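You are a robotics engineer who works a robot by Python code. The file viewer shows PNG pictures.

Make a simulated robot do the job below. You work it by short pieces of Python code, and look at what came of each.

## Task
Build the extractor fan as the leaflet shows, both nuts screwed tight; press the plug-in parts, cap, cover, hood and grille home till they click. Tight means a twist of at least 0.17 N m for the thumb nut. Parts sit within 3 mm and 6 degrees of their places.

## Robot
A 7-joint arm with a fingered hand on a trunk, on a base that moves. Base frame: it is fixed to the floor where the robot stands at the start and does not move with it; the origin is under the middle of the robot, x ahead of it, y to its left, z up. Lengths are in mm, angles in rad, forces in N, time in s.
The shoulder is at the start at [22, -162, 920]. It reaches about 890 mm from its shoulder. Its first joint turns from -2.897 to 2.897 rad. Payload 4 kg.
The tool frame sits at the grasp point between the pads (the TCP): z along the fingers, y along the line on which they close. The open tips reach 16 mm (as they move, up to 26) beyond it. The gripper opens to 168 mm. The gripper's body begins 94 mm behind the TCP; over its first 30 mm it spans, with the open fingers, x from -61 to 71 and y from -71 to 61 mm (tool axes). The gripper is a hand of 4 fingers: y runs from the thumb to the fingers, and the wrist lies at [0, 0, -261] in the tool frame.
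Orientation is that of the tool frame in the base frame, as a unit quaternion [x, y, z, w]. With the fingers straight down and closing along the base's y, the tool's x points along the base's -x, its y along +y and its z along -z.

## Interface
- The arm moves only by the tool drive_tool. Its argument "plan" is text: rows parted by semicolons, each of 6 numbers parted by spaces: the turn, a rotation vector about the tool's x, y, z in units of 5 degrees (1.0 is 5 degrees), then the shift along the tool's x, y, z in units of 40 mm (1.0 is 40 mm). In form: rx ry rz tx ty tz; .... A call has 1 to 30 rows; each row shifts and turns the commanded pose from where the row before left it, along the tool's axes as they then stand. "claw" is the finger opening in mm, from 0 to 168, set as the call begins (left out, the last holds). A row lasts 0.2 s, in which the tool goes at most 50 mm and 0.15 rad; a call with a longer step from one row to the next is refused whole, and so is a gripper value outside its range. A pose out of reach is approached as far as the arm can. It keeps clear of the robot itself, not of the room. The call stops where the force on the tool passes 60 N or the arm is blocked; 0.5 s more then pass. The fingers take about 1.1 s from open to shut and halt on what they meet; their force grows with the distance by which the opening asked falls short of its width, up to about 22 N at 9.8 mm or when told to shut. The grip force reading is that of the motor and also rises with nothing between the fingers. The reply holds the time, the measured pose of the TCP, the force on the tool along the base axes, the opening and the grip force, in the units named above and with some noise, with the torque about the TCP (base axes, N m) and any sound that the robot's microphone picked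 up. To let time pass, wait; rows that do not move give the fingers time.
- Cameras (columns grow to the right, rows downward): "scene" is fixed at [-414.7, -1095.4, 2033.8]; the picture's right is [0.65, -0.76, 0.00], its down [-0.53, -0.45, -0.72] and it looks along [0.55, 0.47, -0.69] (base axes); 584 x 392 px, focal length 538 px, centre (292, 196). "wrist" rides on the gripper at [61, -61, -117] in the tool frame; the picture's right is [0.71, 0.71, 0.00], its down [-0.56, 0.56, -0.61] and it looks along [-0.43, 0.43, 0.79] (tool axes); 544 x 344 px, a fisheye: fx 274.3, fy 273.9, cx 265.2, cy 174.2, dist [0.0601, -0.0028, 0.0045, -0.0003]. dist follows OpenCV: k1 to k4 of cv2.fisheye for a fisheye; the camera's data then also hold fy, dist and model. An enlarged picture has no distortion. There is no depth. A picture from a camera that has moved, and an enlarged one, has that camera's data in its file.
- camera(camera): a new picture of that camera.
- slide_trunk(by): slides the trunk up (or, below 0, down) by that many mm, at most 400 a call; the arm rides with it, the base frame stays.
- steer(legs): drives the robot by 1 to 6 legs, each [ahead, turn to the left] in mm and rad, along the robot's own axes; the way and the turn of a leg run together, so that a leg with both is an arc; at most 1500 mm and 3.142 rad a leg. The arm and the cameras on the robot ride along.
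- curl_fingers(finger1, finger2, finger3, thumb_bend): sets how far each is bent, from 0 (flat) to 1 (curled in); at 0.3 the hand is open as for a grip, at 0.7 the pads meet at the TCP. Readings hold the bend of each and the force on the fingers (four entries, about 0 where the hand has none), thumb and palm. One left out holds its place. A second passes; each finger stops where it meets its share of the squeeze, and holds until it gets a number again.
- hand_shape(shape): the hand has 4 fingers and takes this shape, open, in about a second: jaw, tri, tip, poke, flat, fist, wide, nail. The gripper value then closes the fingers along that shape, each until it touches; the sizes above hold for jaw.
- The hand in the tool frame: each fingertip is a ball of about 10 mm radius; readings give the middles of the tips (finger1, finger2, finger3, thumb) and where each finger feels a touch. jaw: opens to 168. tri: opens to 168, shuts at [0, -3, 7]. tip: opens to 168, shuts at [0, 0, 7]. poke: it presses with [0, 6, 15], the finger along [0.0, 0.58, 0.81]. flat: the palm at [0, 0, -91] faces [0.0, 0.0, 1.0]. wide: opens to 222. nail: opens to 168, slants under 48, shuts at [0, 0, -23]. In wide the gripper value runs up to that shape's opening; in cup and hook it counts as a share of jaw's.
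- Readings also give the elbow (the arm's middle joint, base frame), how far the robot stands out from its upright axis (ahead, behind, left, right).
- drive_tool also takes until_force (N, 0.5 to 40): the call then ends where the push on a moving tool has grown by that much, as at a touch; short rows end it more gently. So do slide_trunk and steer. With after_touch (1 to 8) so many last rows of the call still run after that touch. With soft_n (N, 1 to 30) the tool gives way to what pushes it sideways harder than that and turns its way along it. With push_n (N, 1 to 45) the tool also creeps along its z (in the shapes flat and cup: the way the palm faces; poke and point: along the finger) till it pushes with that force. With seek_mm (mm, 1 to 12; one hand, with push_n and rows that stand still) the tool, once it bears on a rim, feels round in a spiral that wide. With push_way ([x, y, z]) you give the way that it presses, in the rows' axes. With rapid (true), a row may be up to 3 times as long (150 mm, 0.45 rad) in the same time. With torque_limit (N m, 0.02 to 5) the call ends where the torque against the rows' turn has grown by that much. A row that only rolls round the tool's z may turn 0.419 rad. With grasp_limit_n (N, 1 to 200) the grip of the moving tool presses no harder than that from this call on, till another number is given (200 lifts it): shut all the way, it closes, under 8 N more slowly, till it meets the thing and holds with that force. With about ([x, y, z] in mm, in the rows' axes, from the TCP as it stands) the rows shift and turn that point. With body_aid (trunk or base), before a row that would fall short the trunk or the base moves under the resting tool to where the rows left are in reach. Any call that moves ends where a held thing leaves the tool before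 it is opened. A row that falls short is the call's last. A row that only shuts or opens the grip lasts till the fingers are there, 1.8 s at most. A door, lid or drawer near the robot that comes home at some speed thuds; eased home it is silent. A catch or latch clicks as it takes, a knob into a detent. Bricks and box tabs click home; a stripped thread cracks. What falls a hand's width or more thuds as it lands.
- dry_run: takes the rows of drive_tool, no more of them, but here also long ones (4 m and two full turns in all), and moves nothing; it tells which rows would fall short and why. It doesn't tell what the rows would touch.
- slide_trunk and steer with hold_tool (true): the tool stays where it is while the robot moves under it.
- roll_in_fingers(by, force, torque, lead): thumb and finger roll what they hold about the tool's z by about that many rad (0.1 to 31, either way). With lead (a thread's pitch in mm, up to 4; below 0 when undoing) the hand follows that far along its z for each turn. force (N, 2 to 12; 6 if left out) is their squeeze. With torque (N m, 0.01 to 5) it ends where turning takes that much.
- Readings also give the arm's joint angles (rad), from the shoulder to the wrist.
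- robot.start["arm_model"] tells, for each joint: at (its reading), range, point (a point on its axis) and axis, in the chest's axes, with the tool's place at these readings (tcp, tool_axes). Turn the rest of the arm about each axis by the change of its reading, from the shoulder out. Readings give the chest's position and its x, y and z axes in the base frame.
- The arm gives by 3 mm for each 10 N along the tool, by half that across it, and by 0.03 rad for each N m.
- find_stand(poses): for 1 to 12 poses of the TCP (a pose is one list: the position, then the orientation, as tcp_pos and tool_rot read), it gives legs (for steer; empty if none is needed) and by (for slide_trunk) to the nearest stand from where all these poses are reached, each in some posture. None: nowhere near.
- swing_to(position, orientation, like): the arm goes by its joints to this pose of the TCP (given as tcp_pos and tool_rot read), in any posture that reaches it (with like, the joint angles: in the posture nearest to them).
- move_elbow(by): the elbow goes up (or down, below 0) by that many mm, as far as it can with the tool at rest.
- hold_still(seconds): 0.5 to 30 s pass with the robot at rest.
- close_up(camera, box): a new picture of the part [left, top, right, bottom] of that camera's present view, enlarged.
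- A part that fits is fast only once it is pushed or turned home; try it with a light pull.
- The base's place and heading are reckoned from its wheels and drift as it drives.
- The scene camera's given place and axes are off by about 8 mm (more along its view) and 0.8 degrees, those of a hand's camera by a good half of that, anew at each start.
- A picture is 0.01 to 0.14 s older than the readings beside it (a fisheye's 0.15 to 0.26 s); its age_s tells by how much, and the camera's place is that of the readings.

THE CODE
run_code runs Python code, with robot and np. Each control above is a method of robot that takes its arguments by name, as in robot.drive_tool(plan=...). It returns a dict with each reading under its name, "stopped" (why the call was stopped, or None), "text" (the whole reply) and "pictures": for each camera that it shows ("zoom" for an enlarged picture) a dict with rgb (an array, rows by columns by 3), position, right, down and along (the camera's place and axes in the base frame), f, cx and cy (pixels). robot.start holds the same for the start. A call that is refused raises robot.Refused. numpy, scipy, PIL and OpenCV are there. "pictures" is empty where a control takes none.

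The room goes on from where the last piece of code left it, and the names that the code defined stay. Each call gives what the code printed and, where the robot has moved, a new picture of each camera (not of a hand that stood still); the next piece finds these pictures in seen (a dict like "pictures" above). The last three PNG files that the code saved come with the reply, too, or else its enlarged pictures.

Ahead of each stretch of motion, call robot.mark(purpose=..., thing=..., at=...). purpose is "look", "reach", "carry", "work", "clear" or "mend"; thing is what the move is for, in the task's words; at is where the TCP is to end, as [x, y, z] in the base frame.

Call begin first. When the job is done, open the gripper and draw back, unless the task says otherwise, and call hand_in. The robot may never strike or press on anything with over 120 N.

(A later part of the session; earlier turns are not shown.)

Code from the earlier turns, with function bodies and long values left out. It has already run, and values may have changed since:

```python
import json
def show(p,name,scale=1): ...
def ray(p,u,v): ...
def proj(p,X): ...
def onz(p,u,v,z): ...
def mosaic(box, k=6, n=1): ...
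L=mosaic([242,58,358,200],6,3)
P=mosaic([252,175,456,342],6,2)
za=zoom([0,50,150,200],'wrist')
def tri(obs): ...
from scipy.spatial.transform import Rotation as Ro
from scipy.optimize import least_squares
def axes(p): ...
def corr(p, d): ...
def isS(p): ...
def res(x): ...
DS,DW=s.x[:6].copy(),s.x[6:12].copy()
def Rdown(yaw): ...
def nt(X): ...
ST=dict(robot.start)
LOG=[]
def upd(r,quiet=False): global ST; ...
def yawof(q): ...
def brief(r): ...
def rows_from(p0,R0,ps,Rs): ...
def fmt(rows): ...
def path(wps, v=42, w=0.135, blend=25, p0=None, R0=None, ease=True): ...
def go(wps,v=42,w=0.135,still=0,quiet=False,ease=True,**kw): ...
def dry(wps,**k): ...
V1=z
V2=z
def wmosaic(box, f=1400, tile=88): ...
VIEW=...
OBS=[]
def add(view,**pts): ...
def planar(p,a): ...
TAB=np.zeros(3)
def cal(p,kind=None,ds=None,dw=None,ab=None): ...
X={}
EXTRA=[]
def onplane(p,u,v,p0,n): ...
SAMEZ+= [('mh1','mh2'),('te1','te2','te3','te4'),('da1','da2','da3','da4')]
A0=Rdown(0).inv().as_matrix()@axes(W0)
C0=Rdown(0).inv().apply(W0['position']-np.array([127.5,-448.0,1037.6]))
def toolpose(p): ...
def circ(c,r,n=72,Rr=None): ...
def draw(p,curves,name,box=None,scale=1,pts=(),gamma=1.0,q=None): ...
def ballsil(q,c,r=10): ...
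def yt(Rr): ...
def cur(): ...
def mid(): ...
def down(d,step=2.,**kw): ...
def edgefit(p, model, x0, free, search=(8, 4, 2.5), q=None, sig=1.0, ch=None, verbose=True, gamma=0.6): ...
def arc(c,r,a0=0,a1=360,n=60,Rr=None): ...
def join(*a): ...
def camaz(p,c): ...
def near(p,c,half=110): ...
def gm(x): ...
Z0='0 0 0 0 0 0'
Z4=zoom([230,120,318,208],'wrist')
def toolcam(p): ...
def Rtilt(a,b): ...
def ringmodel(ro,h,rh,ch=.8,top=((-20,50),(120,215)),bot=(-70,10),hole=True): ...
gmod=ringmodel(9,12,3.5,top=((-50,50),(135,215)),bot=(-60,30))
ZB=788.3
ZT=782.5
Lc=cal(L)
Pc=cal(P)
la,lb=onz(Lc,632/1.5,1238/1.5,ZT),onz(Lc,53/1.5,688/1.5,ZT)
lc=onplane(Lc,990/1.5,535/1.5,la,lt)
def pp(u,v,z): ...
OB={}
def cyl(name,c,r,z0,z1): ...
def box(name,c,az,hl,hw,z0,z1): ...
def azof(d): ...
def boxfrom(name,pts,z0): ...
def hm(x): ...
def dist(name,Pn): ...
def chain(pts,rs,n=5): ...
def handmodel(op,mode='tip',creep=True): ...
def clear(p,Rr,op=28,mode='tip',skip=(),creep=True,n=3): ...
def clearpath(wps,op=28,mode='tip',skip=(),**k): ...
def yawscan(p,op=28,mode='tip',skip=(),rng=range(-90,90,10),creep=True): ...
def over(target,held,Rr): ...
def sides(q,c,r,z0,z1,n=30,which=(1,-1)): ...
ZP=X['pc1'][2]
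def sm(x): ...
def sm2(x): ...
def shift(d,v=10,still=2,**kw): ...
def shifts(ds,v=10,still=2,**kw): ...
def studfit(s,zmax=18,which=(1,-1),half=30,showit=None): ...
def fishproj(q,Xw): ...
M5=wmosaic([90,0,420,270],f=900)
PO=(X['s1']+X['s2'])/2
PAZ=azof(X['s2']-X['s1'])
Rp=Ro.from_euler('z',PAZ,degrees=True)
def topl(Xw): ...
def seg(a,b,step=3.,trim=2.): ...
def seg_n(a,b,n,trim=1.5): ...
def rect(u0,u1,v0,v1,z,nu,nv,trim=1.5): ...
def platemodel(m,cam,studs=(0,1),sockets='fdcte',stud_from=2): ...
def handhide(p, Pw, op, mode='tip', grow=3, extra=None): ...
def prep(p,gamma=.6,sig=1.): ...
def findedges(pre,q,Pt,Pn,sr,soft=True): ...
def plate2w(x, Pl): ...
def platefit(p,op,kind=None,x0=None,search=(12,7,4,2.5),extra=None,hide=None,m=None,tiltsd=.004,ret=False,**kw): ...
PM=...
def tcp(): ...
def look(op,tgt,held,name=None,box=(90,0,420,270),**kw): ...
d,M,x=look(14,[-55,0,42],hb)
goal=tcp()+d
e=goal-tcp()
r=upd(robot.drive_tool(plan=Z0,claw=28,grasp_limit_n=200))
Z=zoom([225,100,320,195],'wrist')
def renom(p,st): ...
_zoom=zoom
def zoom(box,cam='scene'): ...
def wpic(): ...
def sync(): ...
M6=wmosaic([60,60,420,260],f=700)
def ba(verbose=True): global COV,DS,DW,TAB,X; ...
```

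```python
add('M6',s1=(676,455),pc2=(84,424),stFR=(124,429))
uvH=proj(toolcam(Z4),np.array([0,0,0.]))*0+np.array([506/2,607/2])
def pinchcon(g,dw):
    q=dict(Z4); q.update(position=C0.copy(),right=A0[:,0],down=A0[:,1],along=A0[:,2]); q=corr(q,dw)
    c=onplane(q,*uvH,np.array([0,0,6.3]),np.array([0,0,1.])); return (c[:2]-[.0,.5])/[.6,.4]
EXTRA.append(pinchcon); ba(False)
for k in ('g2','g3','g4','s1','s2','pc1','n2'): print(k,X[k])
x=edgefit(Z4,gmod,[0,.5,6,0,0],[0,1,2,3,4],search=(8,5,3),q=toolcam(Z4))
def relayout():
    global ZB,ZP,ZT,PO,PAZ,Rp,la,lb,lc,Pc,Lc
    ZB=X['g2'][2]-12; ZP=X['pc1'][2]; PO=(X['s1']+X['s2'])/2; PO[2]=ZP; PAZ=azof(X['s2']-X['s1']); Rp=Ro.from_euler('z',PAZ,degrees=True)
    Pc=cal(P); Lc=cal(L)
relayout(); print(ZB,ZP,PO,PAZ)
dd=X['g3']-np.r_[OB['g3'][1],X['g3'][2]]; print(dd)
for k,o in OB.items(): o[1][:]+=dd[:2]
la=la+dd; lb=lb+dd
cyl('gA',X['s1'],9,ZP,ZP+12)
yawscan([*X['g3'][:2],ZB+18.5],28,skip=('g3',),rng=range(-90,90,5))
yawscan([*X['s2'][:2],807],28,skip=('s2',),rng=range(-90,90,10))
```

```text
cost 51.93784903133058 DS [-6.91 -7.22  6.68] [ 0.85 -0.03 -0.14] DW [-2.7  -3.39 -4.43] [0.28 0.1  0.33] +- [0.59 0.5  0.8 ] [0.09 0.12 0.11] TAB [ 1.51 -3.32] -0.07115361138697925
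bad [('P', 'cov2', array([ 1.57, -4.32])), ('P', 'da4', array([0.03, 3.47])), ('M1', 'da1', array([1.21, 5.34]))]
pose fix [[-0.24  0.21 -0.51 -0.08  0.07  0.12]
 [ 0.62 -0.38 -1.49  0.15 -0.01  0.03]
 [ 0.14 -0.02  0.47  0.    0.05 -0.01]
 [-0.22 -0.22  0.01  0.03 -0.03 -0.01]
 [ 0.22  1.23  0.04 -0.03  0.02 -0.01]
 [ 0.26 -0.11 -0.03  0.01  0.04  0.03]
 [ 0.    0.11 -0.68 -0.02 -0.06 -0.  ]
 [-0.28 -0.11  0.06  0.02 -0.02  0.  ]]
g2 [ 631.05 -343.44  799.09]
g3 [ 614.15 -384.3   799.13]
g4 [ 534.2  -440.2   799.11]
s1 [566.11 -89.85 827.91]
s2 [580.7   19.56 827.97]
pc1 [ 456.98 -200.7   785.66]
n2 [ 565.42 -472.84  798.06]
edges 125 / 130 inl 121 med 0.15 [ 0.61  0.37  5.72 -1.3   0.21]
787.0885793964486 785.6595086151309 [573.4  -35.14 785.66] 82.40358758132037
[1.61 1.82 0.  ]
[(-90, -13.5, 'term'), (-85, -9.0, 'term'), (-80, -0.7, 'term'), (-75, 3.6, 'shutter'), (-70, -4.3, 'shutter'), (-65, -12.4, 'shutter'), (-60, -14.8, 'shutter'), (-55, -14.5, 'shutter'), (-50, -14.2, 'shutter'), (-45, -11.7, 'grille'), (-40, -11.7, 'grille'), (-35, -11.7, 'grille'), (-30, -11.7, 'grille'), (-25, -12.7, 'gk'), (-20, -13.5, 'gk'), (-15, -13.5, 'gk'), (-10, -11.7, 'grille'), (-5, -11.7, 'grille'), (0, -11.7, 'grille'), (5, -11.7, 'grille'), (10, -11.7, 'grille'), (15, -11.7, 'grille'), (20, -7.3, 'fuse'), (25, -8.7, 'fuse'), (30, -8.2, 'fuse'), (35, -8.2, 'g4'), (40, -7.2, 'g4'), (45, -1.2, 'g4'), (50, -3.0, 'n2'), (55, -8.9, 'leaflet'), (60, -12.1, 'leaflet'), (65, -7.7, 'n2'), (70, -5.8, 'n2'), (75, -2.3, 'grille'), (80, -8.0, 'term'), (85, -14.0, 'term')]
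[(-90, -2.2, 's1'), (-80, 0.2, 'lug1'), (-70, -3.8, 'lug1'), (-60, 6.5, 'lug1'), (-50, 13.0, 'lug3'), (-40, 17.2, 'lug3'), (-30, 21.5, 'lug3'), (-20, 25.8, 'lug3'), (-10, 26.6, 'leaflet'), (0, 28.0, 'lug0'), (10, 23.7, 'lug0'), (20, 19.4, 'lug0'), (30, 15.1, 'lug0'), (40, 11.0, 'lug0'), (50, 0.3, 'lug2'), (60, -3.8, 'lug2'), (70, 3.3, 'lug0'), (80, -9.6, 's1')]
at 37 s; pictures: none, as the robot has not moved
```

```python
yawscan([*X['g3'][:2],ZB+18.5],28,skip=('g3',),rng=range(-90,90,5),creep=False)
yawscan([*X['g4'][:2],ZB+18.5],28,skip=('g4','g3'),rng=range(-90,90,5),creep=False)
yawscan([*X['g1'][:2],ZB+18.5],28,skip=('g1',),rng=range(-90,90,10),creep=False)
yawscan([*X['n2'][:2],ZB+18.5],34,skip=('n2','g3','g4','motor','shaft'),rng=range(-90,90,5),creep=False)
yawscan([*OB['n1'][1],ZB+18.5],34,skip=('n1','g3','g4','motor','shaft'),rng=range(-90,90,5),creep=False)
yawscan([*OB['spacer'][1],ZB+18.5],28,skip=('spacer','g1','motor','shaft'),rng=range(-90,90,5),creep=False)
```

```text
[(-90, -13.4, 'term'), (-85, -2.8, 'term'), (-80, 2.1, 'grille'), (-75, 3.6, 'shutter'), (-70, -4.3, 'shutter'), (-65, -11.0, 'shutter'), (-60, -14.8, 'shutter'), (-55, -14.5, 'shutter'), (-50, -14.2, 'shutter'), (-45, -11.2, 'shutter'), (-40, -1.6, 'shutter'), (-35, 0.3, 'grille'), (-30, 0.3, 'grille'), (-25, -1.3, 'gk'), (-20, -3.8, 'gk'), (-15, -3.4, 'gk'), (-10, -0.1, 'gk'), (-5, 0.3, 'grille'), (0, 0.3, 'grille'), (5, 0.3, 'grille'), (10, 0.3, 'grille'), (15, -4.5, 'fuse'), (20, -7.3, 'fuse'), (25, -8.7, 'fuse'), (30, -8.2, 'fuse'), (35, 1.0, 'fuse'), (40, 3.3, 'grille'), (45, 1.7, 'grille'), (50, -0.9, 'leaflet'), (55, -8.9, 'leaflet'), (60, -12.1, 'leaflet'), (65, -4.3, 'leaflet'), (70, -2.3, 'grille'), (75, -2.3, 'grille'), (80, -8.0, 'term'), (85, -14.0, 'term')]
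[(-90, -14.8, 'hood'), (-85, -14.2, 'hood'), (-80, -12.0, 'fuse'), (-75, -10.1, 'fuse'), (-70, -7.6, 'fuse'), (-65, -4.3, 'fuse'), (-60, -0.8, 'fuse'), (-55, 0.3, 'grille'), (-50, 0.0, 'term'), (-45, -2.5, 'term'), (-40, -3.8, 'cover'), (-35, -6.2, 'cover'), (-30, -7.7, 'cover'), (-25, -8.2, 'cover'), (-20, -7.8, 'cover'), (-15, -10.1, 'shutter'), (-10, -9.5, 'shutter'), (-5, -10.2, 'grille'), (0, -10.9, 'grille'), (5, -11.3, 'grille'), (10, -13.0, 'hoodtop'), (15, -14.7, 'hoodtop'), (20, -15.3, 'hoodtop'), (25, -14.8, 'hoodtop'), (30, -13.1, 'hoodtop'), (35, -14.2, 'hood'), (40, -14.8, 'hood'), (45, -15.0, 'hood'), (50, -15.0, 'hood'), (55, -15.0, 'hood'), (60, -15.0, 'hood'), (65, -15.0, 'hood'), (70, -15.0, 'hood'), (75, -15.0, 'hood'), (80, -15.0, 'hood'), (85, -15.0, 'hood')]
[(-90, 2.1, 'timer'), (-80, -1.3, 'cap'), (-70, -1.2, 'cap'), (-60, 2.8, 'capac'), (-50, 6.1, 'hood'), (-40, 8.3, 'hood'), (-30, 13.4, 'hood'), (-20, 3.4, 'timer'), (-10, -1.5, 'timer'), (0, -1.3, 'timer'), (10, -12.3, 'hood'), (20, -14.8, 'hood'), (30, -14.8, 'hood'), (40, -15.0, 'hood'), (50, -14.8, 'hood'), (60, -14.5, 'hood'), (70, -14.0, 'duct'), (80, -14.0, 'duct')]
[(-90, -6.1, 'term'), (-85, -3.0, 'term'), (-80, -1.1, 'gk'), (-75, -11.9, 'gk'), (-70, -14.0, 'gk'), (-65, -14.0, 'gk'), (-60, -12.9, 'hood'), (-55, -15.0, 'hood'), (-50, -15.0, 'hood'), (-45, -15.0, 'hood'), (-40, -15.0, 'hood'), (-35, -15.0, 'hood'), (-30, -15.0, 'hood'), (-25, -13.9, 'damp'), (-20, -11.2, 'hoodtop'), (-15, -15.4, 'hoodtop'), (-10, -16.7, 'hoodtop'), (-5, -16.7, 'hoodtop'), (0, -16.7, 'hoodtop'), (5, -16.7, 'hoodtop'), (10, -16.7, 'hoodtop'), (15, -16.7, 'hoodtop'), (20, -15.2, 'hoodtop'), (25, -15.0, 'hood'), (30, -15.0, 'hood'), (35, -15.0, 'hood'), (40, -15.0, 'hood'), (45, -15.0, 'hood'), (50, -15.0, 'hood'),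 (55, -15.0, 'hood'), (60, -15.0, 'hood'), (65, -15.0, 'hood'), (70, -15.0, 'hood'), (75, -15.0, 'hood'), (80, -14.5, 'hood'), (85, -9.0, 'term')]
[(-90, 1.9, 'damp'), (-85, -1.5, 'damp'), (-80, -4.2, 'damp'), (-75, -5.5, 'damp'), (-70, -5.7, 'damp'), (-65, -5.5, 'damp'), (-60, -5.0, 'damp'), (-55, -4.7, 'damp'), (-50, -4.2, 'damp'), (-45, -2.4, 'damp'), (-40, 0.7, 'damp'), (-35, -3.7, 'shutter'), (-30, -9.4, 'shutter'), (-25, -12.4, 'shutter'), (-20, -11.5, 'shutter'), (-15, -7.0, 'shutter'), (-10, -10.2, 'term'), (-5, -9.6, 'term'), (0, -8.0, 'term'), (5, -5.5, 'term'), (10, -0.8, 'term'), (15, 8.4, 'term'), (20, 11.3, 'shutter'), (25, 7.6, 'shutter'), (30, 3.7, 'shutter'), (35, -0.1, 'shutter'), (40, -3.9, 'shutter'), (45, -7.7, 'shutter'), (50, -10.8, 'shutter'), (55, -13.5, 'shutter'), (60, -15.0, 'shutter'), (65, -15.0, 'shutter'), (70, -14.3, 'shutter'), (75, -8.7, 'shutter'), (80, -3.0, 'shutter'), (85, 0.8, 'shutter')]
[(-90, -15.0, 'hood'), (-85, -15.0, 'hood'), (-80, -15.0, 'hood'), (-75, -15.0, 'hood'), (-70, -15.0, 'hood'), (-65, -15.0, 'hood'), (-60, -15.0, 'hood'), (-55, -15.0, 'hood'), (-50, -15.0, 'hood'), (-45, -7.8, 'hood'), (-40, -0.3, 'hood'), (-35, -5.5, 'hood'), (-30, -10.4, 'hood'), (-25, -15.0, 'hood'), (-20, -15.0, 'hood'), (-15, -15.0, 'hood'), (-10, -15.0, 'hood'), (-5, -15.0, 'hood'), (0, -15.0, 'hood'), (5, -15.0, 'hood'), (10, -15.0, 'hood'), (15, -15.0, 'hood'), (20, -15.0, 'hood'), (25, -15.0, 'hood'), (30, -15.0, 'hood'), (35, -12.5, 'hood'), (40, -7.7, 'hood'), (45, -4.0, 'timer'), (50, -7.4, 'timer'), (55, -12.4, 'hood'), (60, -15.0, 'hood'), (65, -15.0, 'hood'), (70, -15.0, 'hood'), (75, -15.0, 'hood'), (80, -15.0, 'hood'), (85, -15.0, 'hood')]
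at 37 s; pictures: none, as the robot has not moved
```

```python
R45=range(-90,0,5)
yawscan([*X['g3'][:2],ZB+18.5],27,'jaw',skip=('g3',),rng=R45)
yawscan([*X['g4'][:2],ZB+18.5],27,'jaw',skip=('g4','g3'),rng=R45)
yawscan([*X['g1'][:2],ZB+18.5],27,'jaw',skip=('g1',),rng=R45)
yawscan([*X['n2'][:2],ZB+18.5],33,'jaw',skip=('n2','g3','g4','motor','shaft'),rng=R45)
yawscan([*OB['n1'][1],ZB+18.5],33,'jaw',skip=('n1','g3','g4','motor','shaft'),rng=R45)
yawscan([*OB['spacer'][1],ZB+18.5],27,'jaw',skip=('spacer','g1','motor','shaft'),rng=R45)
yawscan([*X['s2'][:2],807],27,'jaw',skip=('s2',),rng=R45)
print(PM and None)
```

```text
[(-90, -0.2, 'grille'), (-85, 1.0, 'grille'), (-80, 2.4, 'grille'), (-75, 4.1, 'grille'), (-70, 6.0, 'grille'), (-65, 8.1, 'grille'), (-60, 7.5, 'grille'), (-55, 5.5, 'grille'), (-50, 3.6, 'grille'), (-45, 2.0, 'grille'), (-40, 0.7, 'grille'), (-35, -0.4, 'grille'), (-30, -1.2, 'grille'), (-25, -1.7, 'grille'), (-20, -1.9, 'grille'), (-15, -1.9, 'grille'), (-10, -1.6, 'grille'), (-5, -1.0, 'grille')]
[(-90, -10.4, 'grille'), (-85, -10.8, 'grille'), (-80, -11.8, 'fuse'), (-75, -10.7, 'grille'), (-70, -10.2, 'grille'), (-65, -9.5, 'grille'), (-60, -8.8, 'grille'), (-55, -7.9, 'grille'), (-50, -6.6, 'grille'), (-45, -5.1, 'n2'), (-40, -4.8, 'n2'), (-35, -5.2, 'hood'), (-30, -6.5, 'hood'), (-25, -7.0, 'hood'), (-20, -7.0, 'grille'), (-15, -9.1, 'fuse'), (-10, -10.2, 'fuse'), (-5, -10.2, 'fuse')]
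[(-90, 2.2, 'timer'), (-85, 3.7, 'timer'), (-80, 5.5, 'capac'), (-75, 2.0, 'capac'), (-70, -0.8, 'capac'), (-65, -2.6, 'capac'), (-60, -3.2, 'capac'), (-55, -2.8, 'capac'), (-50, -1.2, 'capac'), (-45, 1.4, 'capac'), (-40, 4.8, 'capac'), (-35, 8.8, 'capac'), (-30, 12.0, 'timer'), (-25, 8.0, 'timer'), (-20, 4.4, 'timer'), (-15, 1.8, 'timer'), (-10, 0.7, 'timer'), (-5, 1.2, 'timer')]
[(-90, -6.0, 'term'), (-85, -2.9, 'term'), (-80, 0.3, 'term'), (-75, -1.1, 'hood'), (-70, -5.5, 'hood'), (-65, -9.4, 'hood'), (-60, -12.7, 'hood'), (-55, -15.0, 'hood'), (-50, -15.0, 'hood'), (-45, -15.0, 'hood'), (-40, -15.0, 'hood'), (-35, -15.0, 'hood'), (-30, -15.0, 'hood'), (-25, -12.5, 'hood'), (-20, -11.2, 'hoodtop'), (-15, -15.4, 'hoodtop'), (-10, -16.7, 'hoodtop'), (-5, -16.7, 'hoodtop')]
[(-90, 2.1, 'damp'), (-85, -1.2, 'damp'), (-80, -3.9, 'damp'), (-75, -5.1, 'damp'), (-70, -5.3, 'damp'), (-65, -5.1, 'damp'), (-60, -4.8, 'damp'), (-55, -4.6, 'damp'), (-50, -4.1, 'damp'), (-45, -7.5, 'shutter'), (-40, -10.7, 'shutter'), (-35, -13.5, 'shutter'), (-30, -15.0, 'shutter'), (-25, -15.0, 'shutter'), (-20, -14.3, 'shutter'), (-15, -8.7, 'shutter'), (-10, -3.1, 'shutter'), (-5, 0.7, 'shutter')]
[(-90, -15.0, 'hood'), (-85, -15.0, 'hood'), (-80, -15.0, 'hood'), (-75, -15.0, 'hood'), (-70, -15.0, 'hood'), (-65, -15.0, 'hood'), (-60, -15.0, 'hood'), (-55, -12.4, 'hood'), (-50, -7.6, 'hood'), (-45, -4.2, 'timer'), (-40, -7.5, 'timer'), (-35, -10.9, 'timer'), (-30, -12.8, 'timer'), (-25, -14.9, 'hood'), (-20, -15.0, 'hood'), (-15, -15.0, 'hood'), (-10, -15.0, 'hood'), (-5, -15.0, 'hood')]
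[(-90, 3.6, 'lug3'), (-85, 3.6, 'lug3'), (-80, 4.0, 'lug3'), (-75, 4.9, 'lug3'), (-70, 6.0, 'lug3'), (-65, 7.5, 'lug3'), (-60, 9.2, 'lug3'), (-55, 11.1, 'lug3'), (-50, 11.2, 'lug0'), (-45, 9.3, 'lug0'), (-40, 7.6, 'lug0'), (-35, 6.1, 'lug0'), (-30, 5.0, 'lug0'), (-25, 4.2, 'lug0'), (-20, 3.7, 'lug0'), (-15, 3.8, 'lug0'), (-10, 4.2, 'lug0'), (-5, 4.0, 'lug3')]
None
at 37 s; pictures: none, as the robot has not moved
```

```python
ex=np.array([1.,0,0]);ey=np.array([0,1.,0])
for nm,p,pts in [('M6 op28',M6,dict(cap=(413,290),j2=(545,315),padend=(635,300))),('M5 op13',M5,dict(cap=(487,645),j2=(660,685),padend=(757,660)))]:
    qt=toolcam(p)
    print(nm,[(k,onplane(qt,*v,ex*(13 if k=='cap' else 0),ex)) for k,v in pts.items()])
qt=toolcam(M6); print('f2',onplane(qt,790,520,ex*0,ex),onplane(qt,762,445,ex*0,ex),onplane(qt,895,625,ex*13,ex))
Hm_=handmodel(28,'tip',False); Hm_=Hm_[(Hm_[:,2]>-70)&(Hm_[:,0]==0)]
a=draw(M6,[ballsil(qt,h[:3],h[3]) for h in Hm_[[0,1,2,6,7,10,11,12,13,14,18,19,22,23]]],'a.png',q=qt,gamma=.7)
# hood
Pc=cal(P); M1c=cal(VIEW['M1'][0]); V2c=cal(V2,'A')
pts=lambda q,uv,z:np.array([onz(q,u,v,z) for u,v in uv])
def circfit(obs,x0):
    # obs: list of (camera, pixel list); x: cx cy z r
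    def f(x): return np.concatenate([np.linalg.norm(pts(q,uv,x[2])[:,:2]-x[:2],axis=1)-x[3] for q,uv in obs])
    s=least_squares(f,x0); return s.x,np.abs(s.fun).max().round(2)
sP=lambda l:[(u/1.25,v/1.25) for u,v in l]; s2_=lambda l:[(u/2,v/2) for u,v in l]
print('rim',circfit([(Pc,sP([(640,508),(790,399),(943,512),(790,623),(690,425),(895,430),(685,590),(900,590)])),(M1c,[(197,1260),(150,1350),(90,1369),(160,1170),(100,1120)]),(V2c,s2_([(240,660),(300,628),(400,640),(480,700),(420,736),(300,712)]))],[472,-574,918,55]))
print('body top',circfit([(Pc,sP([(586,560),(985,565),(790,704),(650,660),(930,660)])),(V2c,s2_([(237,605),(320,566),(420,580),(490,615)])),(M1c,[(275,1200),(240,1110),(150,1040),(250,1290)])],[472,-574,900,75]))
print('grille',circfit([(Pc,sP([(264,378),(550,378),(405,274),(405,487)])),(M1c,[(492,680),(907,650),(690,862),(700,472)])],[520,-353,803,60]))
```

```text
M6 op28 [('cap', array([ 13.  , -58.54, -44.38])), ('j2', array([  0.  , -33.71,  -6.59])), ('padend', array([  0.  , -11.59,  25.43]))]
M5 op13 [('cap', array([ 13.  , -52.34, -43.11])), ('j2', array([  0.  , -21.95,  -4.89])), ('padend', array([ 0.  , -0.34, 25.91]))]
f2 [  0.    37.37 -12.31] [ 0.   31.51  8.04] [ 13.    45.28 -41.59]
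rim (array([ 473.02, -574.22,  918.41,   57.19]), np.float64(5.18))
body top (array([ 472.7 , -574.42,  894.77,   73.97]), np.float64(2.37))
grille (array([ 522.06, -354.48,  799.13,   61.07]), np.float64(1.36))
at 37 s; pictures: a.png
```

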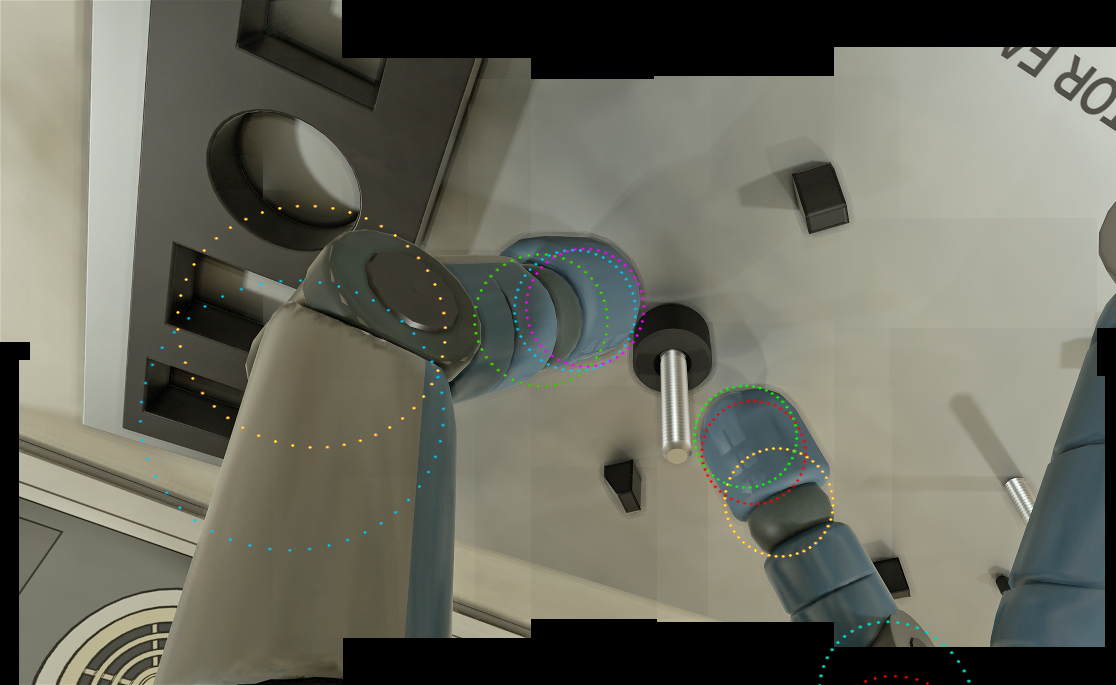

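```python
def handmodel(op,mode='tip',creep=False):
    S_=[]
    def grip(w): return [(49,-99),(min(47+w*.4,78),-45),(w/2+18,-4),(w/2+10.5,7)]
    for sg in(1,-1):
        S_+=chain([(0,sg*a,b) for a,b in grip(op)],[14,13,12.5,11.5])
        if mode=='jaw': S_+=chain([(sg*a,0,b) for a,b in grip(op)],[14,13,12.5,11.5])
        else:
            S_+=chain([(sg*49,0,-99),(sg*86,0,-58),(sg*124,0,-13)],[14,13,12.5])
            if creep: S_+=chain([(sg*49,0,-99),(sg*80,0,-52),(sg*107,0,0)],[14,13,12.5])
    S_+=[(0,0,z,r) for z,r in((-150,56),(-200,50),(-260,65))]+[(61,-61,-122,20)]+[(a,b,-118,24) for a,b in((47,0),(-47,0),(0,47),(0,-47))]
    return np.array(S_,float)
cyl('hood',[472.8,-574.3],74.5,ZB,896); cyl('hoodtop',[472.8,-574.3],56,ZB,918); cyl('grille',[521.5,-354],61,ZB,800)
for k in OB:
    if k not in('hood','hoodtop','grille','s1','s2','strip','gA') and not k.startswith('lug'): OB[k]=OB[k][:-2]+(ZB,OB[k][-1]-1.7)
def best(p,op,mode,skip,creep=False,rng=range(-180,180,5)):
    l=[(*clear(p,Rdown(y),op,mode,skip,creep,1)[0],y) for y in rng]; l.sort(key=lambda a:-a[0]); print(mode,l[:7])
for nm,p,op,sk in [('g3',X['g3'],26,('g3',)),('g4',X['g4'],26,('g4','g3')),('g1',X['g1'],26,('g1',)),('n2',X['n2'],31,('n2','g3','g4','motor','shaft')),('n1',OB['n1'][1],31,('n1','g3','g4','motor','shaft')),('spacer',OB['spacer'][1],24,('spacer','g1','motor','shaft')),('cap',X['cap'],27,('cap','g1'))]:
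    print(nm)
    for mode in('tip','jaw'): best([*p[:2],ZB+(24 if nm=='cap' else 18.5)],op,mode,sk,rng=range(-180,0,3))
```

```text
g3
tip [(6.1, 'grille', -180), (6.1, 'grille', -177), (6.1, 'grille', -174), (6.1, 'grille', -171), (6.1, 'grille', -36), (6.1, 'grille', -33), (6.1, 'grille', -30)]
jaw [(7.5, 'grille', -153), (7.5, 'grille', -63), (6.4, 'grille', -156), (6.4, 'grille', -66), (6.3, 'grille', -150), (6.3, 'grille', -60), (5.2, 'grille', -159)]
g4
tip [(3.9, 'term', -51), (2.4, 'fuse', -54), (1.4, 'term', -48), (0.7, 'fuse', -57), (0.7, 'term', -45), (-1.0, 'fuse', -60), (-1.1, 'cover', -42)]
jaw [(-2.9, 'grille', -123), (-2.9, 'grille', -33), (-3.3, 'n2', -126), (-3.3, 'n2', -36), (-3.7, 'n2', -129), (-3.7, 'n2', -39), (-4.0, 'n2', -132)]
g1
tip [(20.9, 'hood', -33), (20.4, 'timer', -30), (19.5, 'hood', -36), (18.2, 'capac', -39), (15.8, 'timer', -27), (15.4, 'capac', -42), (12.5, 'capac', -45)]
jaw [(15.4, 'timer', -120), (15.4, 'timer', -30), (14.3, 'capac', -123), (14.3, 'capac', -33), (13.3, 'timer', -117), (13.3, 'timer', -27), (12.1, 'capac', -126)]
n2
tip [(-0.5, 'term', -81), (-2.4, 'term', -84), (-4.0, 'gk', -78), (-4.4, 'term', -87), (-4.8, 'hood', -60), (-6.1, 'damp', -21), (-6.2, 'hood', -57)]
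jaw [(3.1, 'term', -165), (3.1, 'hood', -162), (3.1, 'term', -75), (3.1, 'hood', -72), (1.4, 'term', -168), (1.4, 'term', -78), (0.9, 'hood', -159)]
n1
tip [(12.4, 'shutter', -162), (10.3, 'shutter', -159), (10.0, 'term', -165), (8.2, 'shutter', -156), (6.1, 'shutter', -153), (4.2, 'term', -168), (4.0, 'shutter', -150)]
jaw [(3.5, 'damp', -180), (3.5, 'damp', -90), (1.9, 'shutter', -93), (1.9, 'shutter', -3), (1.6, 'damp', -177), (1.6, 'damp', -87), (-0.2, 'damp', -174)]
spacer
tip [(4.1, 'hood', -39), (1.4, 'hood', -36), (0.5, 'hood', -42), (-1.2, 'hood', -33), (-3.7, 'hood', -30), (-4.2, 'hood', -45), (-6.0, 'hood', -27)]
jaw [(-1.8, 'hood', -51), (-3.1, 'timer', -48), (-4.2, 'hood', -54), (-5.0, 'timer', -45), (-6.6, 'hood', -57), (-6.9, 'timer', -42), (-8.8, 'hood', -60)]
cap
tip [(19.1, 'duct', -120), (16.8, 'duct', -117), (16.0, 'duct', -123), (14.1, 'duct', -114), (11.5, 'duct', -111), (11.4, 'duct', -126), (8.8, 'duct', -108)]
jaw [(2.8, 'capac', -138), (2.8, 'capac', -48), (2.4, 'duct', -141), (2.4, 'duct', -51), (0.8, 'capac', -135), (0.8, 'capac', -45), (0.1, 'duct', -144)]
at 37 s; pictures: none, as the robot has not moved
```

```python
rng_=np.random.default_rng(0)
r=robot.dry_run(plan='0 0 0 0 0 -1'); print({k:v for k,v in r.items() if k!='pictures'})
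import re,time
def drytips(sh):
    t=robot.dry_run(plan=fmt([np.r_[0,0,0,np.array(sh)/40]]))['text']; return np.array(json.loads(re.search(r'\(base frame\): (\[\[.*?\]\])',t).group(1)))
def cmdpose(n=4):
    tips=np.array(ST['fingertips']); A=[];Bm=[]
    for i in range(n):
        sh=np.array([[900,0,0],[-900,0,0],[0,900,0],[0,-900,0]][i%4])+rng_.uniform(-5,5,3); A+=list(tips+sh); Bm+=list(drytips(sh))
    A=np.array(A);Bm=np.array(Bm); Rr=Ro.align_vectors(Bm-Bm.mean(0),A-A.mean(0))[0]; p=Bm.mean(0)-Rr.apply(A.mean(0))
    return p,Rr
t0=time.time()
for i in range(2): p,Rr=cmdpose(); print(p,yt(Rr),tcp())
print(time.time()-t0)
```

```text
{'stopped': None, 'text': 'every row is in reach\nfingertips at the last pose, as now bent (base frame): [[457.0, -41.0, 858.0], [577.0, -70.0, 841.0], [678.0, -143.0, 859.0], [556.0, -113.0, 841.0]]', 'every row is in reach': '', 'fingertips at the last pose, as now bent (base frame)': [[457.0, -41.0, 858.0], [577.0, -70.0, 841.0], [678.0, -143.0, 859.0], [556.0, -113.0, 841.0]]}
[566.35 -91.65 808.08] (np.float64(-24.87), array([-0.15,  0.07])) [565.6 -90.9 807.4]
[566.41 -91.61 808.01] (np.float64(-24.86), array([-0.15,  0.06])) [565.6 -90.9 807.4]
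5.774440288543701
at 37 s; pictures: scene, wrist
```

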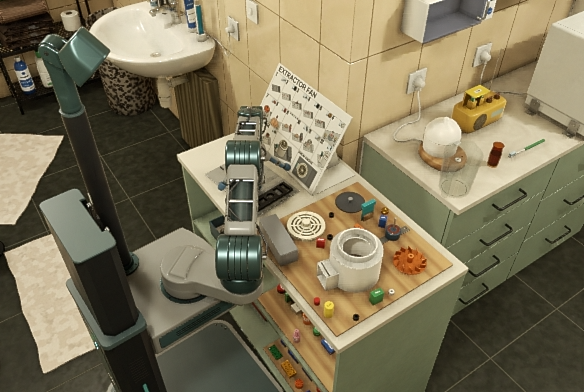

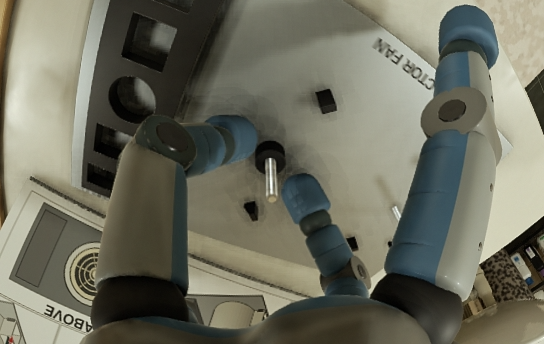

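```python
CMD=list(cmdpose())
def cur():
    global CMD
    if CMD is None: CMD=list(cmdpose())
    return CMD[0].copy(),CMD[1]
def drive(rows,quiet=False,**kw):
    global CMD
    if isinstance(rows,str): rows=[np.array(a.split(),float) for a in rows.split(';')]
    r=upd(robot.drive_tool(plan=fmt(rows),**kw),quiet)
    if r['stopped'] or 'push_n' in kw or 'soft_n' in kw or CMD is None: CMD=None
    else:
        p,Rr=CMD
        for row in rows: p=p+Rr.apply(row[3:]*40); Rr=Rr*Ro.from_rotvec(row[:3]*np.radians(5))
        CMD=[p,Rr]
    return r
def go(wps,v=42,w=0.135,still=0,quiet=False,ease=True,**kw):
    rows=path(wps,v,w,ease=ease)+[np.zeros(6)]*still
    while rows:
        r=drive(rows[:30],quiet,**kw); rows=rows[30:]; kw.pop('claw',None)
        if r['stopped']: break
    return r
def down(d,step=2.,dxy=(0,0),**kw):
    p0,R0=cur(); n=int(np.ceil(abs(d)/step)); ps=[p0+[dxy[0]*min(1,(i+1)/max(1,n/2)),dxy[1]*min(1,(i+1)/max(1,n/2)),-d*(i+1)/n] for i in range(n)]
    return drive(rows_from(p0,R0,ps,[R0]*n)+[np.zeros(6)]*kw.pop('still',0),**kw)
def brief(r):
    Rm=Ro.from_quat(r['tool_rot']).as_matrix()
    known={'stopped','text','time_s','tcp_pos','tool_rot','wrist_force','wrist_torque','opening','grip_force','shape','bend','finger forces','fingertips','joint angles','elbow','trunk travel left (down, up)','robot x, y, heading','stands out','chest position','chest axes','pictures',"joints allow a turn about the tool's z of"}
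    print('t',r['time_s'],'tcp',r['tcp_pos'],'yaw %.1f'%yawof(r['tool_rot']),'tilt',np.degrees(Rm[:2,2]),'F',r['wrist_force'],'T',r['wrist_torque'],'op',r['opening'],'ff',r['finger forces'][:5],'STOP: %s'%r['stopped'][:110] if r['stopped'] else '',{k:v for k,v in r.items() if k not in known and not k.startswith('stopped')})
def clear(p,Rr,op=28,mode='tip',skip=(),creep=False,n=3):
    Hm_=handmodel(op,mode,creep); Pn=np.asarray(p)+Rr.apply(Hm_[:,:3])
    d=sorted((round(float((dist(k,Pn)-Hm_[:,3]).min()),1),k) for k in list(OB)+['leaflet'] if k not in skip); return d[:n]
def wz(Xw,half=44,dv=0):
    u=fishproj(cal(wpic()),Xw); u=np.clip(u+[0,dv],[half,half],[544-half,344-half]); return zoom([u[0]-half,u[1]-half,u[0]+half,u[1]+half],'wrist')
def ringfit(c,ro,h,rh,ch=.8,name=None,top=(110,250),bot=(-70,70),free=(0,1)):
    # a ring standing on a level surface; c is the middle of its top
    Z=wz(c); az=camaz(Z,c)
    def m(x): return join(arc([x[0],x[1],x[2]-ch],ro,az+top[0],az+top[1],50),arc([x[0],x[1],x[2]-h+ch],ro,az+bot[0],az+bot[1],50),arc([x[0],x[1],x[2]-ch],rh,az+110,az+250,25))
    x=edgefit(Z,m,c,list(free),search=(22,10,5,3))
    if name: draw(Z,[m(x)[0]],name,near(Z,x,140),2,gamma=.55)
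    return x
Rg=Rdown(-33); g=X['g3']
wp=[([566,-91,868],Rdown(-25),25),([560,-190,890],Rdown(-28)),([598,-365,885],Rg),([g[0],g[1],850],Rg,25),([g[0],g[1],838],Rg,15)]
clearpath(wp,28,skip=('gA',))
robot.mark(purpose='reach',thing='rubber grommet',at=[float(g[0]),float(g[1]),806])
r=go(wp,still=1)
x=ringfit(g,9,12,3.5,name='a.png')
```

```text
[(7.3, 's1', array([566., -92., 812.])), (13.7, 'shutter', array([ 613., -384.,  842.])), (18.4, 'leaflet', array([566., -92., 812.])), (20.3, 'strip', array([566., -92., 812.]))]
t 40.2 tcp [612.7, -382.8, 838.4] yaw -33.1 tilt [0.14 0.08] F [0.3, 0.4, 0.3] T [0.05, 0.01, -0.05] op 28.5 ff [0.0, 0.0, 0.1, 0.0, 0.0]  {}
edges 20 / 125 inl 9 med 1.4 [ 615.17 -385.82  799.13]
at 40 s; pictures: scene, wrist, a.png
```

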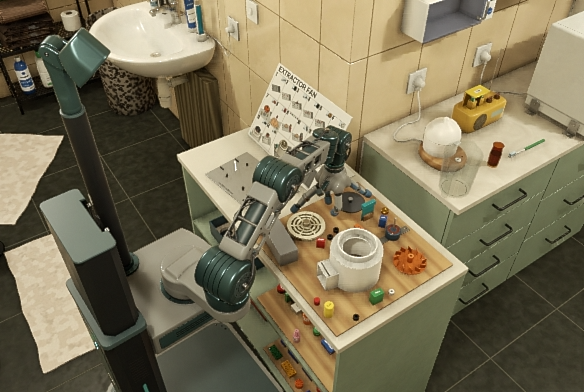

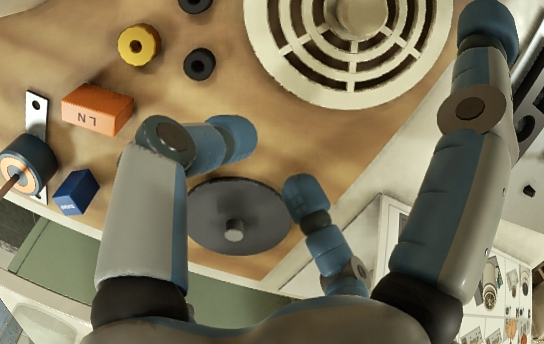

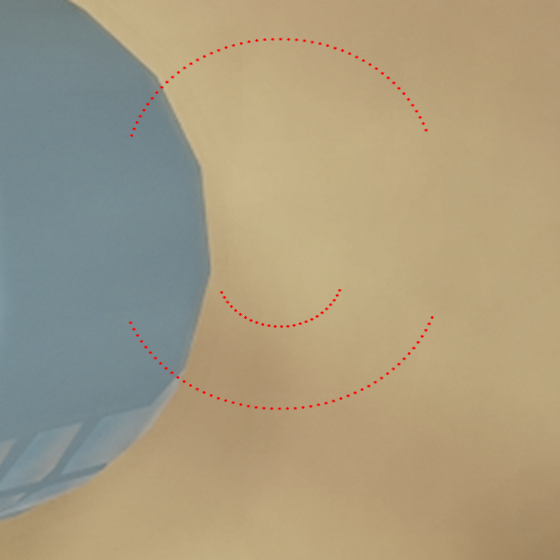

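```python
def fishray(q,u,v):
    x=np.array([(u-q['cx'])/q['f'],(v-q['cy'])/q['fy']]); td=np.linalg.norm(x); k=q['dist']; th=td
    for _ in range(20): th=td/(1+k[0]*th**2+k[1]*th**4+k[2]*th**6+k[3]*th**8)
    return axes(q)@np.r_[np.sin(th)*x/td,np.cos(th)]
def fishon(q,u,v,z): d=fishray(q,u,v); return q['position']+d*(z-q['position'][2])/d[2]
q=cal(wpic())
for u,v in [(198,66),(195,1),(136,46)]: print(fishon(q,u,v,799))
print([fishproj(q,X[k]) for k in('g3','g4','n2','fk')])
Pn=mosaic([280,185,400,260],6,1); show(Pn,'a.png',1.5)
Mx=wmosaic([100,0,330,170],f=800); show(Mx,'b.png')
```

```text
[ 571.95 -433.65  799.  ]
[ 535.18 -439.52  799.  ]
[ 564.35 -472.32  799.  ]
[array([266.26, 140.29]), array([193.94,  -0.93]), array([135.8 ,  47.31]), array([234.09, 235.67])]
at 40 s; pictures: a.png, b.png
```

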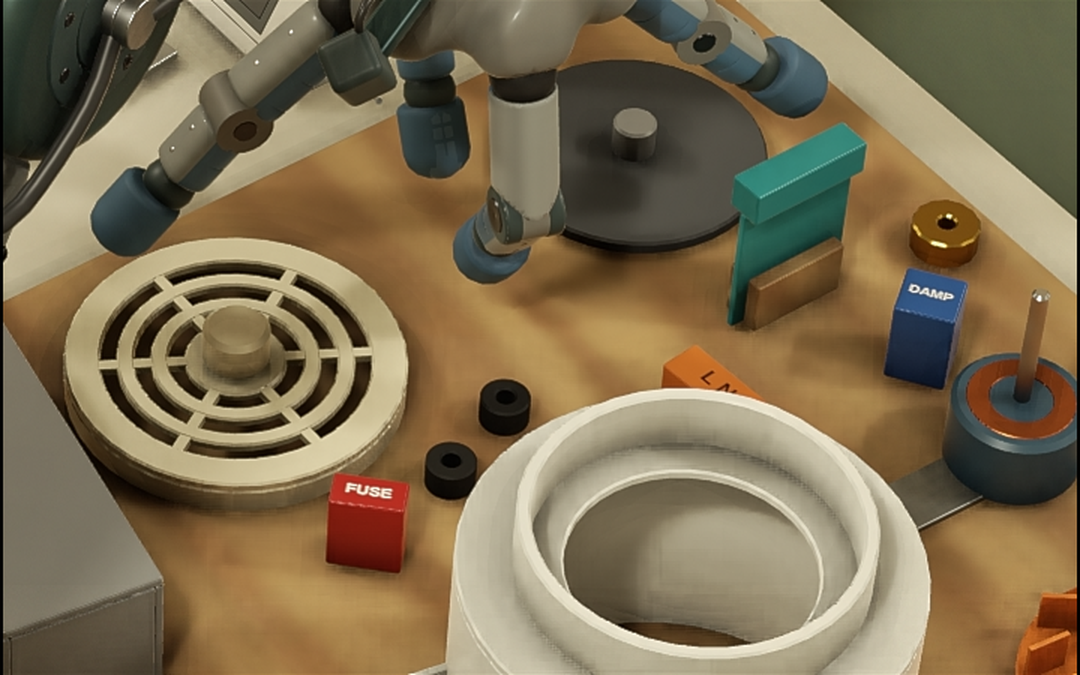

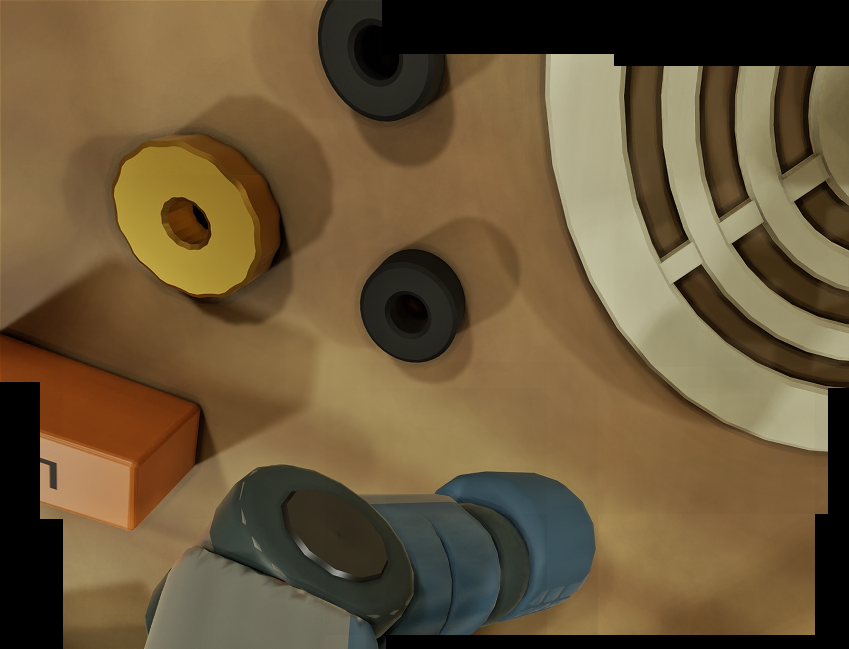

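```python
g3=ringfit(np.array([572,-433.6,799.1]),9,12,3.5,name='a.png',free=(0,1)); X['g3']=g3; cyl('g3',g3,9,ZB,799)
Mxc=cal(Mx); print(onz(Mxc,186,223,798),onz(Mxc,377,50,799),onz(Mxc,408,311,799))
print('n2 r',[np.linalg.norm(onz(Mxc,u,v,798)[:2]-onz(Mxc,186,223,798)[:2]) for u,v in [(114,195),(255,255),(207,295),(160,145)]])
for mode in('tip','jaw'): best([*g3[:2],ZB+18.5],26,mode,('g3',),rng=range(-180,0,3))
best([*X['g4'][:2],ZB+18.5],26,'tip',('g3','g4'),rng=range(-180,0,3))
```

```text
edges 125 / 125 inl 102 med 0.49 [ 572.51 -433.71  799.1 ]
[ 564.92 -473.05  798.  ] [ 533.11 -440.32  799.  ] [ 571.76 -433.77  799.  ]
n2 r [np.float64(11.85360875043954), np.float64(11.93277848940085), np.float64(12.011882014498337), np.float64(11.74886129559813)]
tip [(1.4, 'n2', -48), (0.4, 'g4', -51), (0.2, 'n2', -45), (-0.8, 'g4', -54), (-1.1, 'n2', -42), (-2.0, 'g4', -57), (-2.2, 'n2', -39)]
jaw [(-2.7, 'grille', -129), (-2.7, 'grille', -39), (-3.2, 'grille', -132), (-3.2, 'grille', -42), (-3.3, 'n2', -126), (-3.3, 'n2', -36), (-3.7, 'grille', -135)]
tip [(3.9, 'term', -51), (2.4, 'fuse', -54), (1.4, 'term', -48), (0.7, 'fuse', -57), (0.7, 'term', -45), (-1.0, 'fuse', -60), (-1.1, 'cover', -42)]
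at 40 s; pictures: a.png
```

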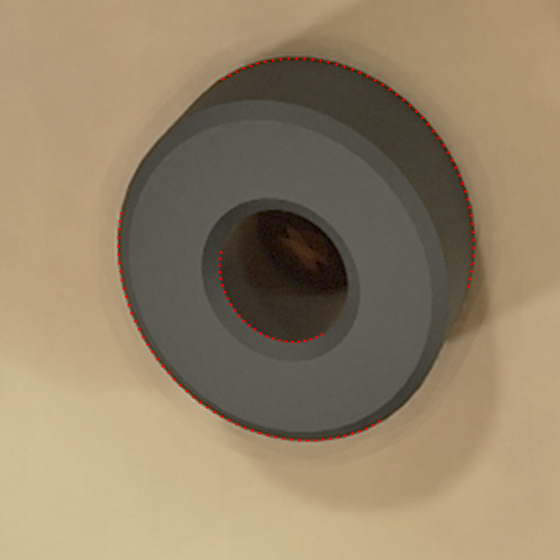

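```python
g=np.array([572.2,-433.7,799.1]); Rg=Rdown(-48); print(clear([g[0],g[1],806],Rg,25,skip=('g3',),n=7))
wp=[([600,-395,868],Rdown(-37),25),([g[0],g[1],868],Rg,25),([g[0],g[1],822],Rg,15)]
clearpath(wp,25,skip=('g3',))
robot.mark(purpose='reach',thing='rubber grommet',at=[572.2,-433.7,806])
r=go(wp,still=1,claw=25); print(r['fingertips'])
x=ringfit(g,9,12,3.5,name='a.png',top=(110,220),bot=(-30,70))
```

```text
[(1.7, 'g4'), (1.8, 'n2'), (5.5, 'gk'), (6.5, 'grille'), (7.8, 'damp'), (21.8, 'motor'), (23.2, 'shutter')]
[(4.2, 'shutter', array([ 606., -391.,  854.])), (8.9, 'g4', array([ 571., -433.,  822.])), (10.5, 'n2', array([ 571., -433.,  822.])), (12.5, 'damp', array([ 571., -433.,  822.]))]
t 42.4 tcp [572.0, -434.2, 823.9] yaw -48.1 tilt [-0.1   0.05] F [-0.6, 0.2, -0.7] T [0.03, -0.02, 0.0] op 25.5 ff [0.0, 0.0, 0.1, 0.0, 0.1]  {}
[[123.9, -0.1, -13.9], [0.2, 21.4, 6.9], [-123.0, -0.6, -13.1], [0.1, -22.2, 7.7]]
edges 53 / 125 inl 25 med 1.24 [ 572.61 -432.95  799.1 ]
at 42 s; pictures: scene, wrist, a.png
```

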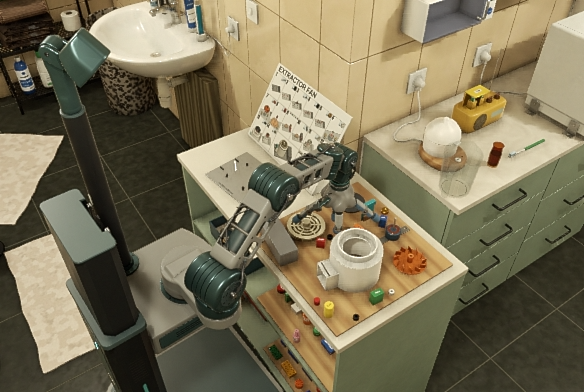

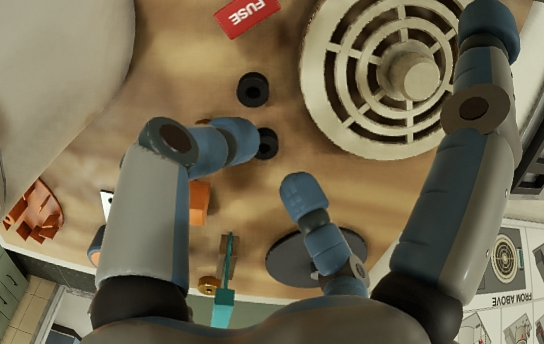

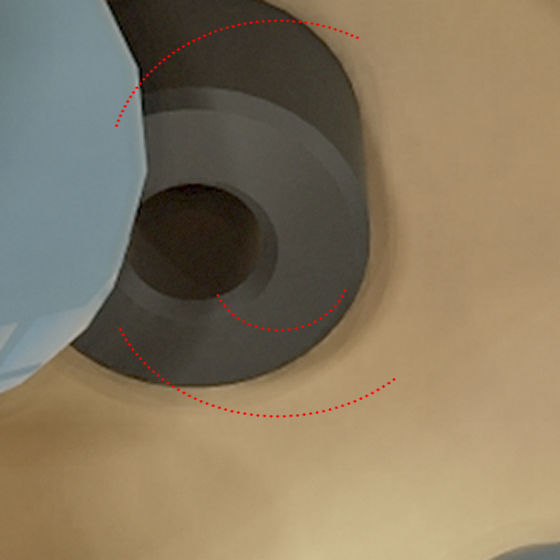

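```python
r=upd(robot.hold_still(seconds=.5))
M7=wmosaic([180,0,440,260],f=900); q=cal(M7)
draw(M7,[circ(g,9),circ(X['g4'],9),circ([521.5,-354,799.5],61,150),circ(X['gk'],11),circ(X['fk'],8)],'a.png',gamma=.7)
```

```text
t 42.9 tcp [571.9, -434.2, 824.0] yaw -48.1 tilt [0. 0.] F [0.4, -0.3, -0.8] T [0.02, -0.02, 0.01] op 25.5 ff [0.0, 0.0, 0.1, 0.1, 0.0]  {'mean force': [0.29, 0.39, -0.26]}
at 43 s; pictures: scene, wrist, a.png
```

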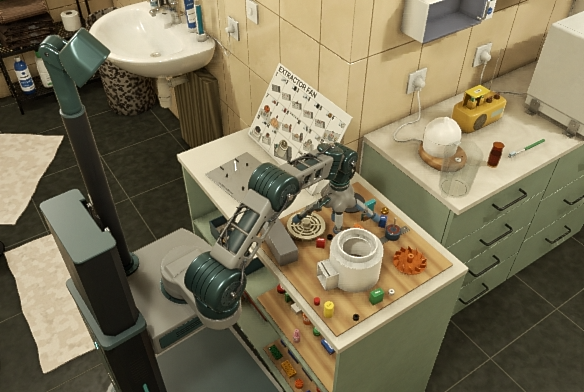

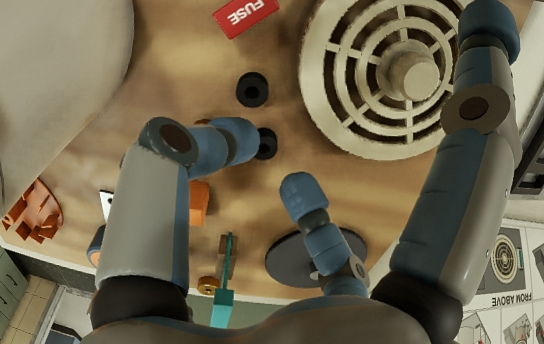

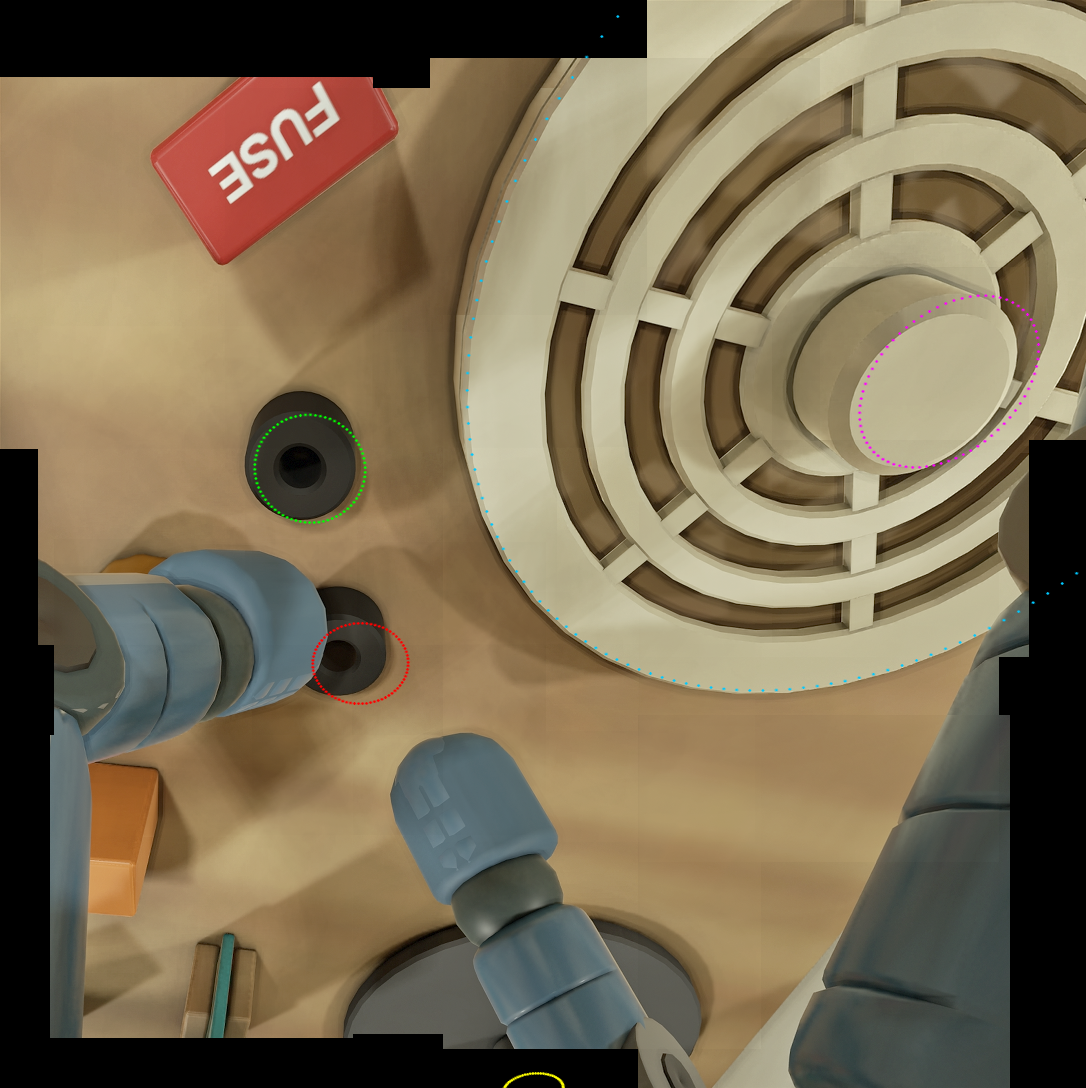

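```python
g=onz(q,341,657,799.1); print(g,onz(q,300,466,799.1))
d=g-(tcp()+Rg.apply(mid()*[1,1,0])); print(d)
r=shifts([[d[0],d[1],-4],[d[0],d[1],-11]],v=6,still=0)
Z=wz(g); qt=toolcam(Z); draw(Z,[circ(g,9)],'a.png',None,1.2,gamma=.6); print(g-tcp())
```

```text
[ 570.26 -437.28  799.1 ] [ 533.32 -441.78  799.1 ]
[ -1.24  -2.92 -24.9 ]
t 44.0 tcp [570.1, -435.7, 811.3] yaw -48.1 tilt [-0.1   0.05] F [0.0, -0.6, 0.5] T [0.06, 0.01, -0.01] op 25.5 ff [0.0, 0.0, 0.1, 0.0, 0.0]  {}
[  0.16  -1.58 -12.2 ]
at 44 s; pictures: scene, wrist, a.png
```

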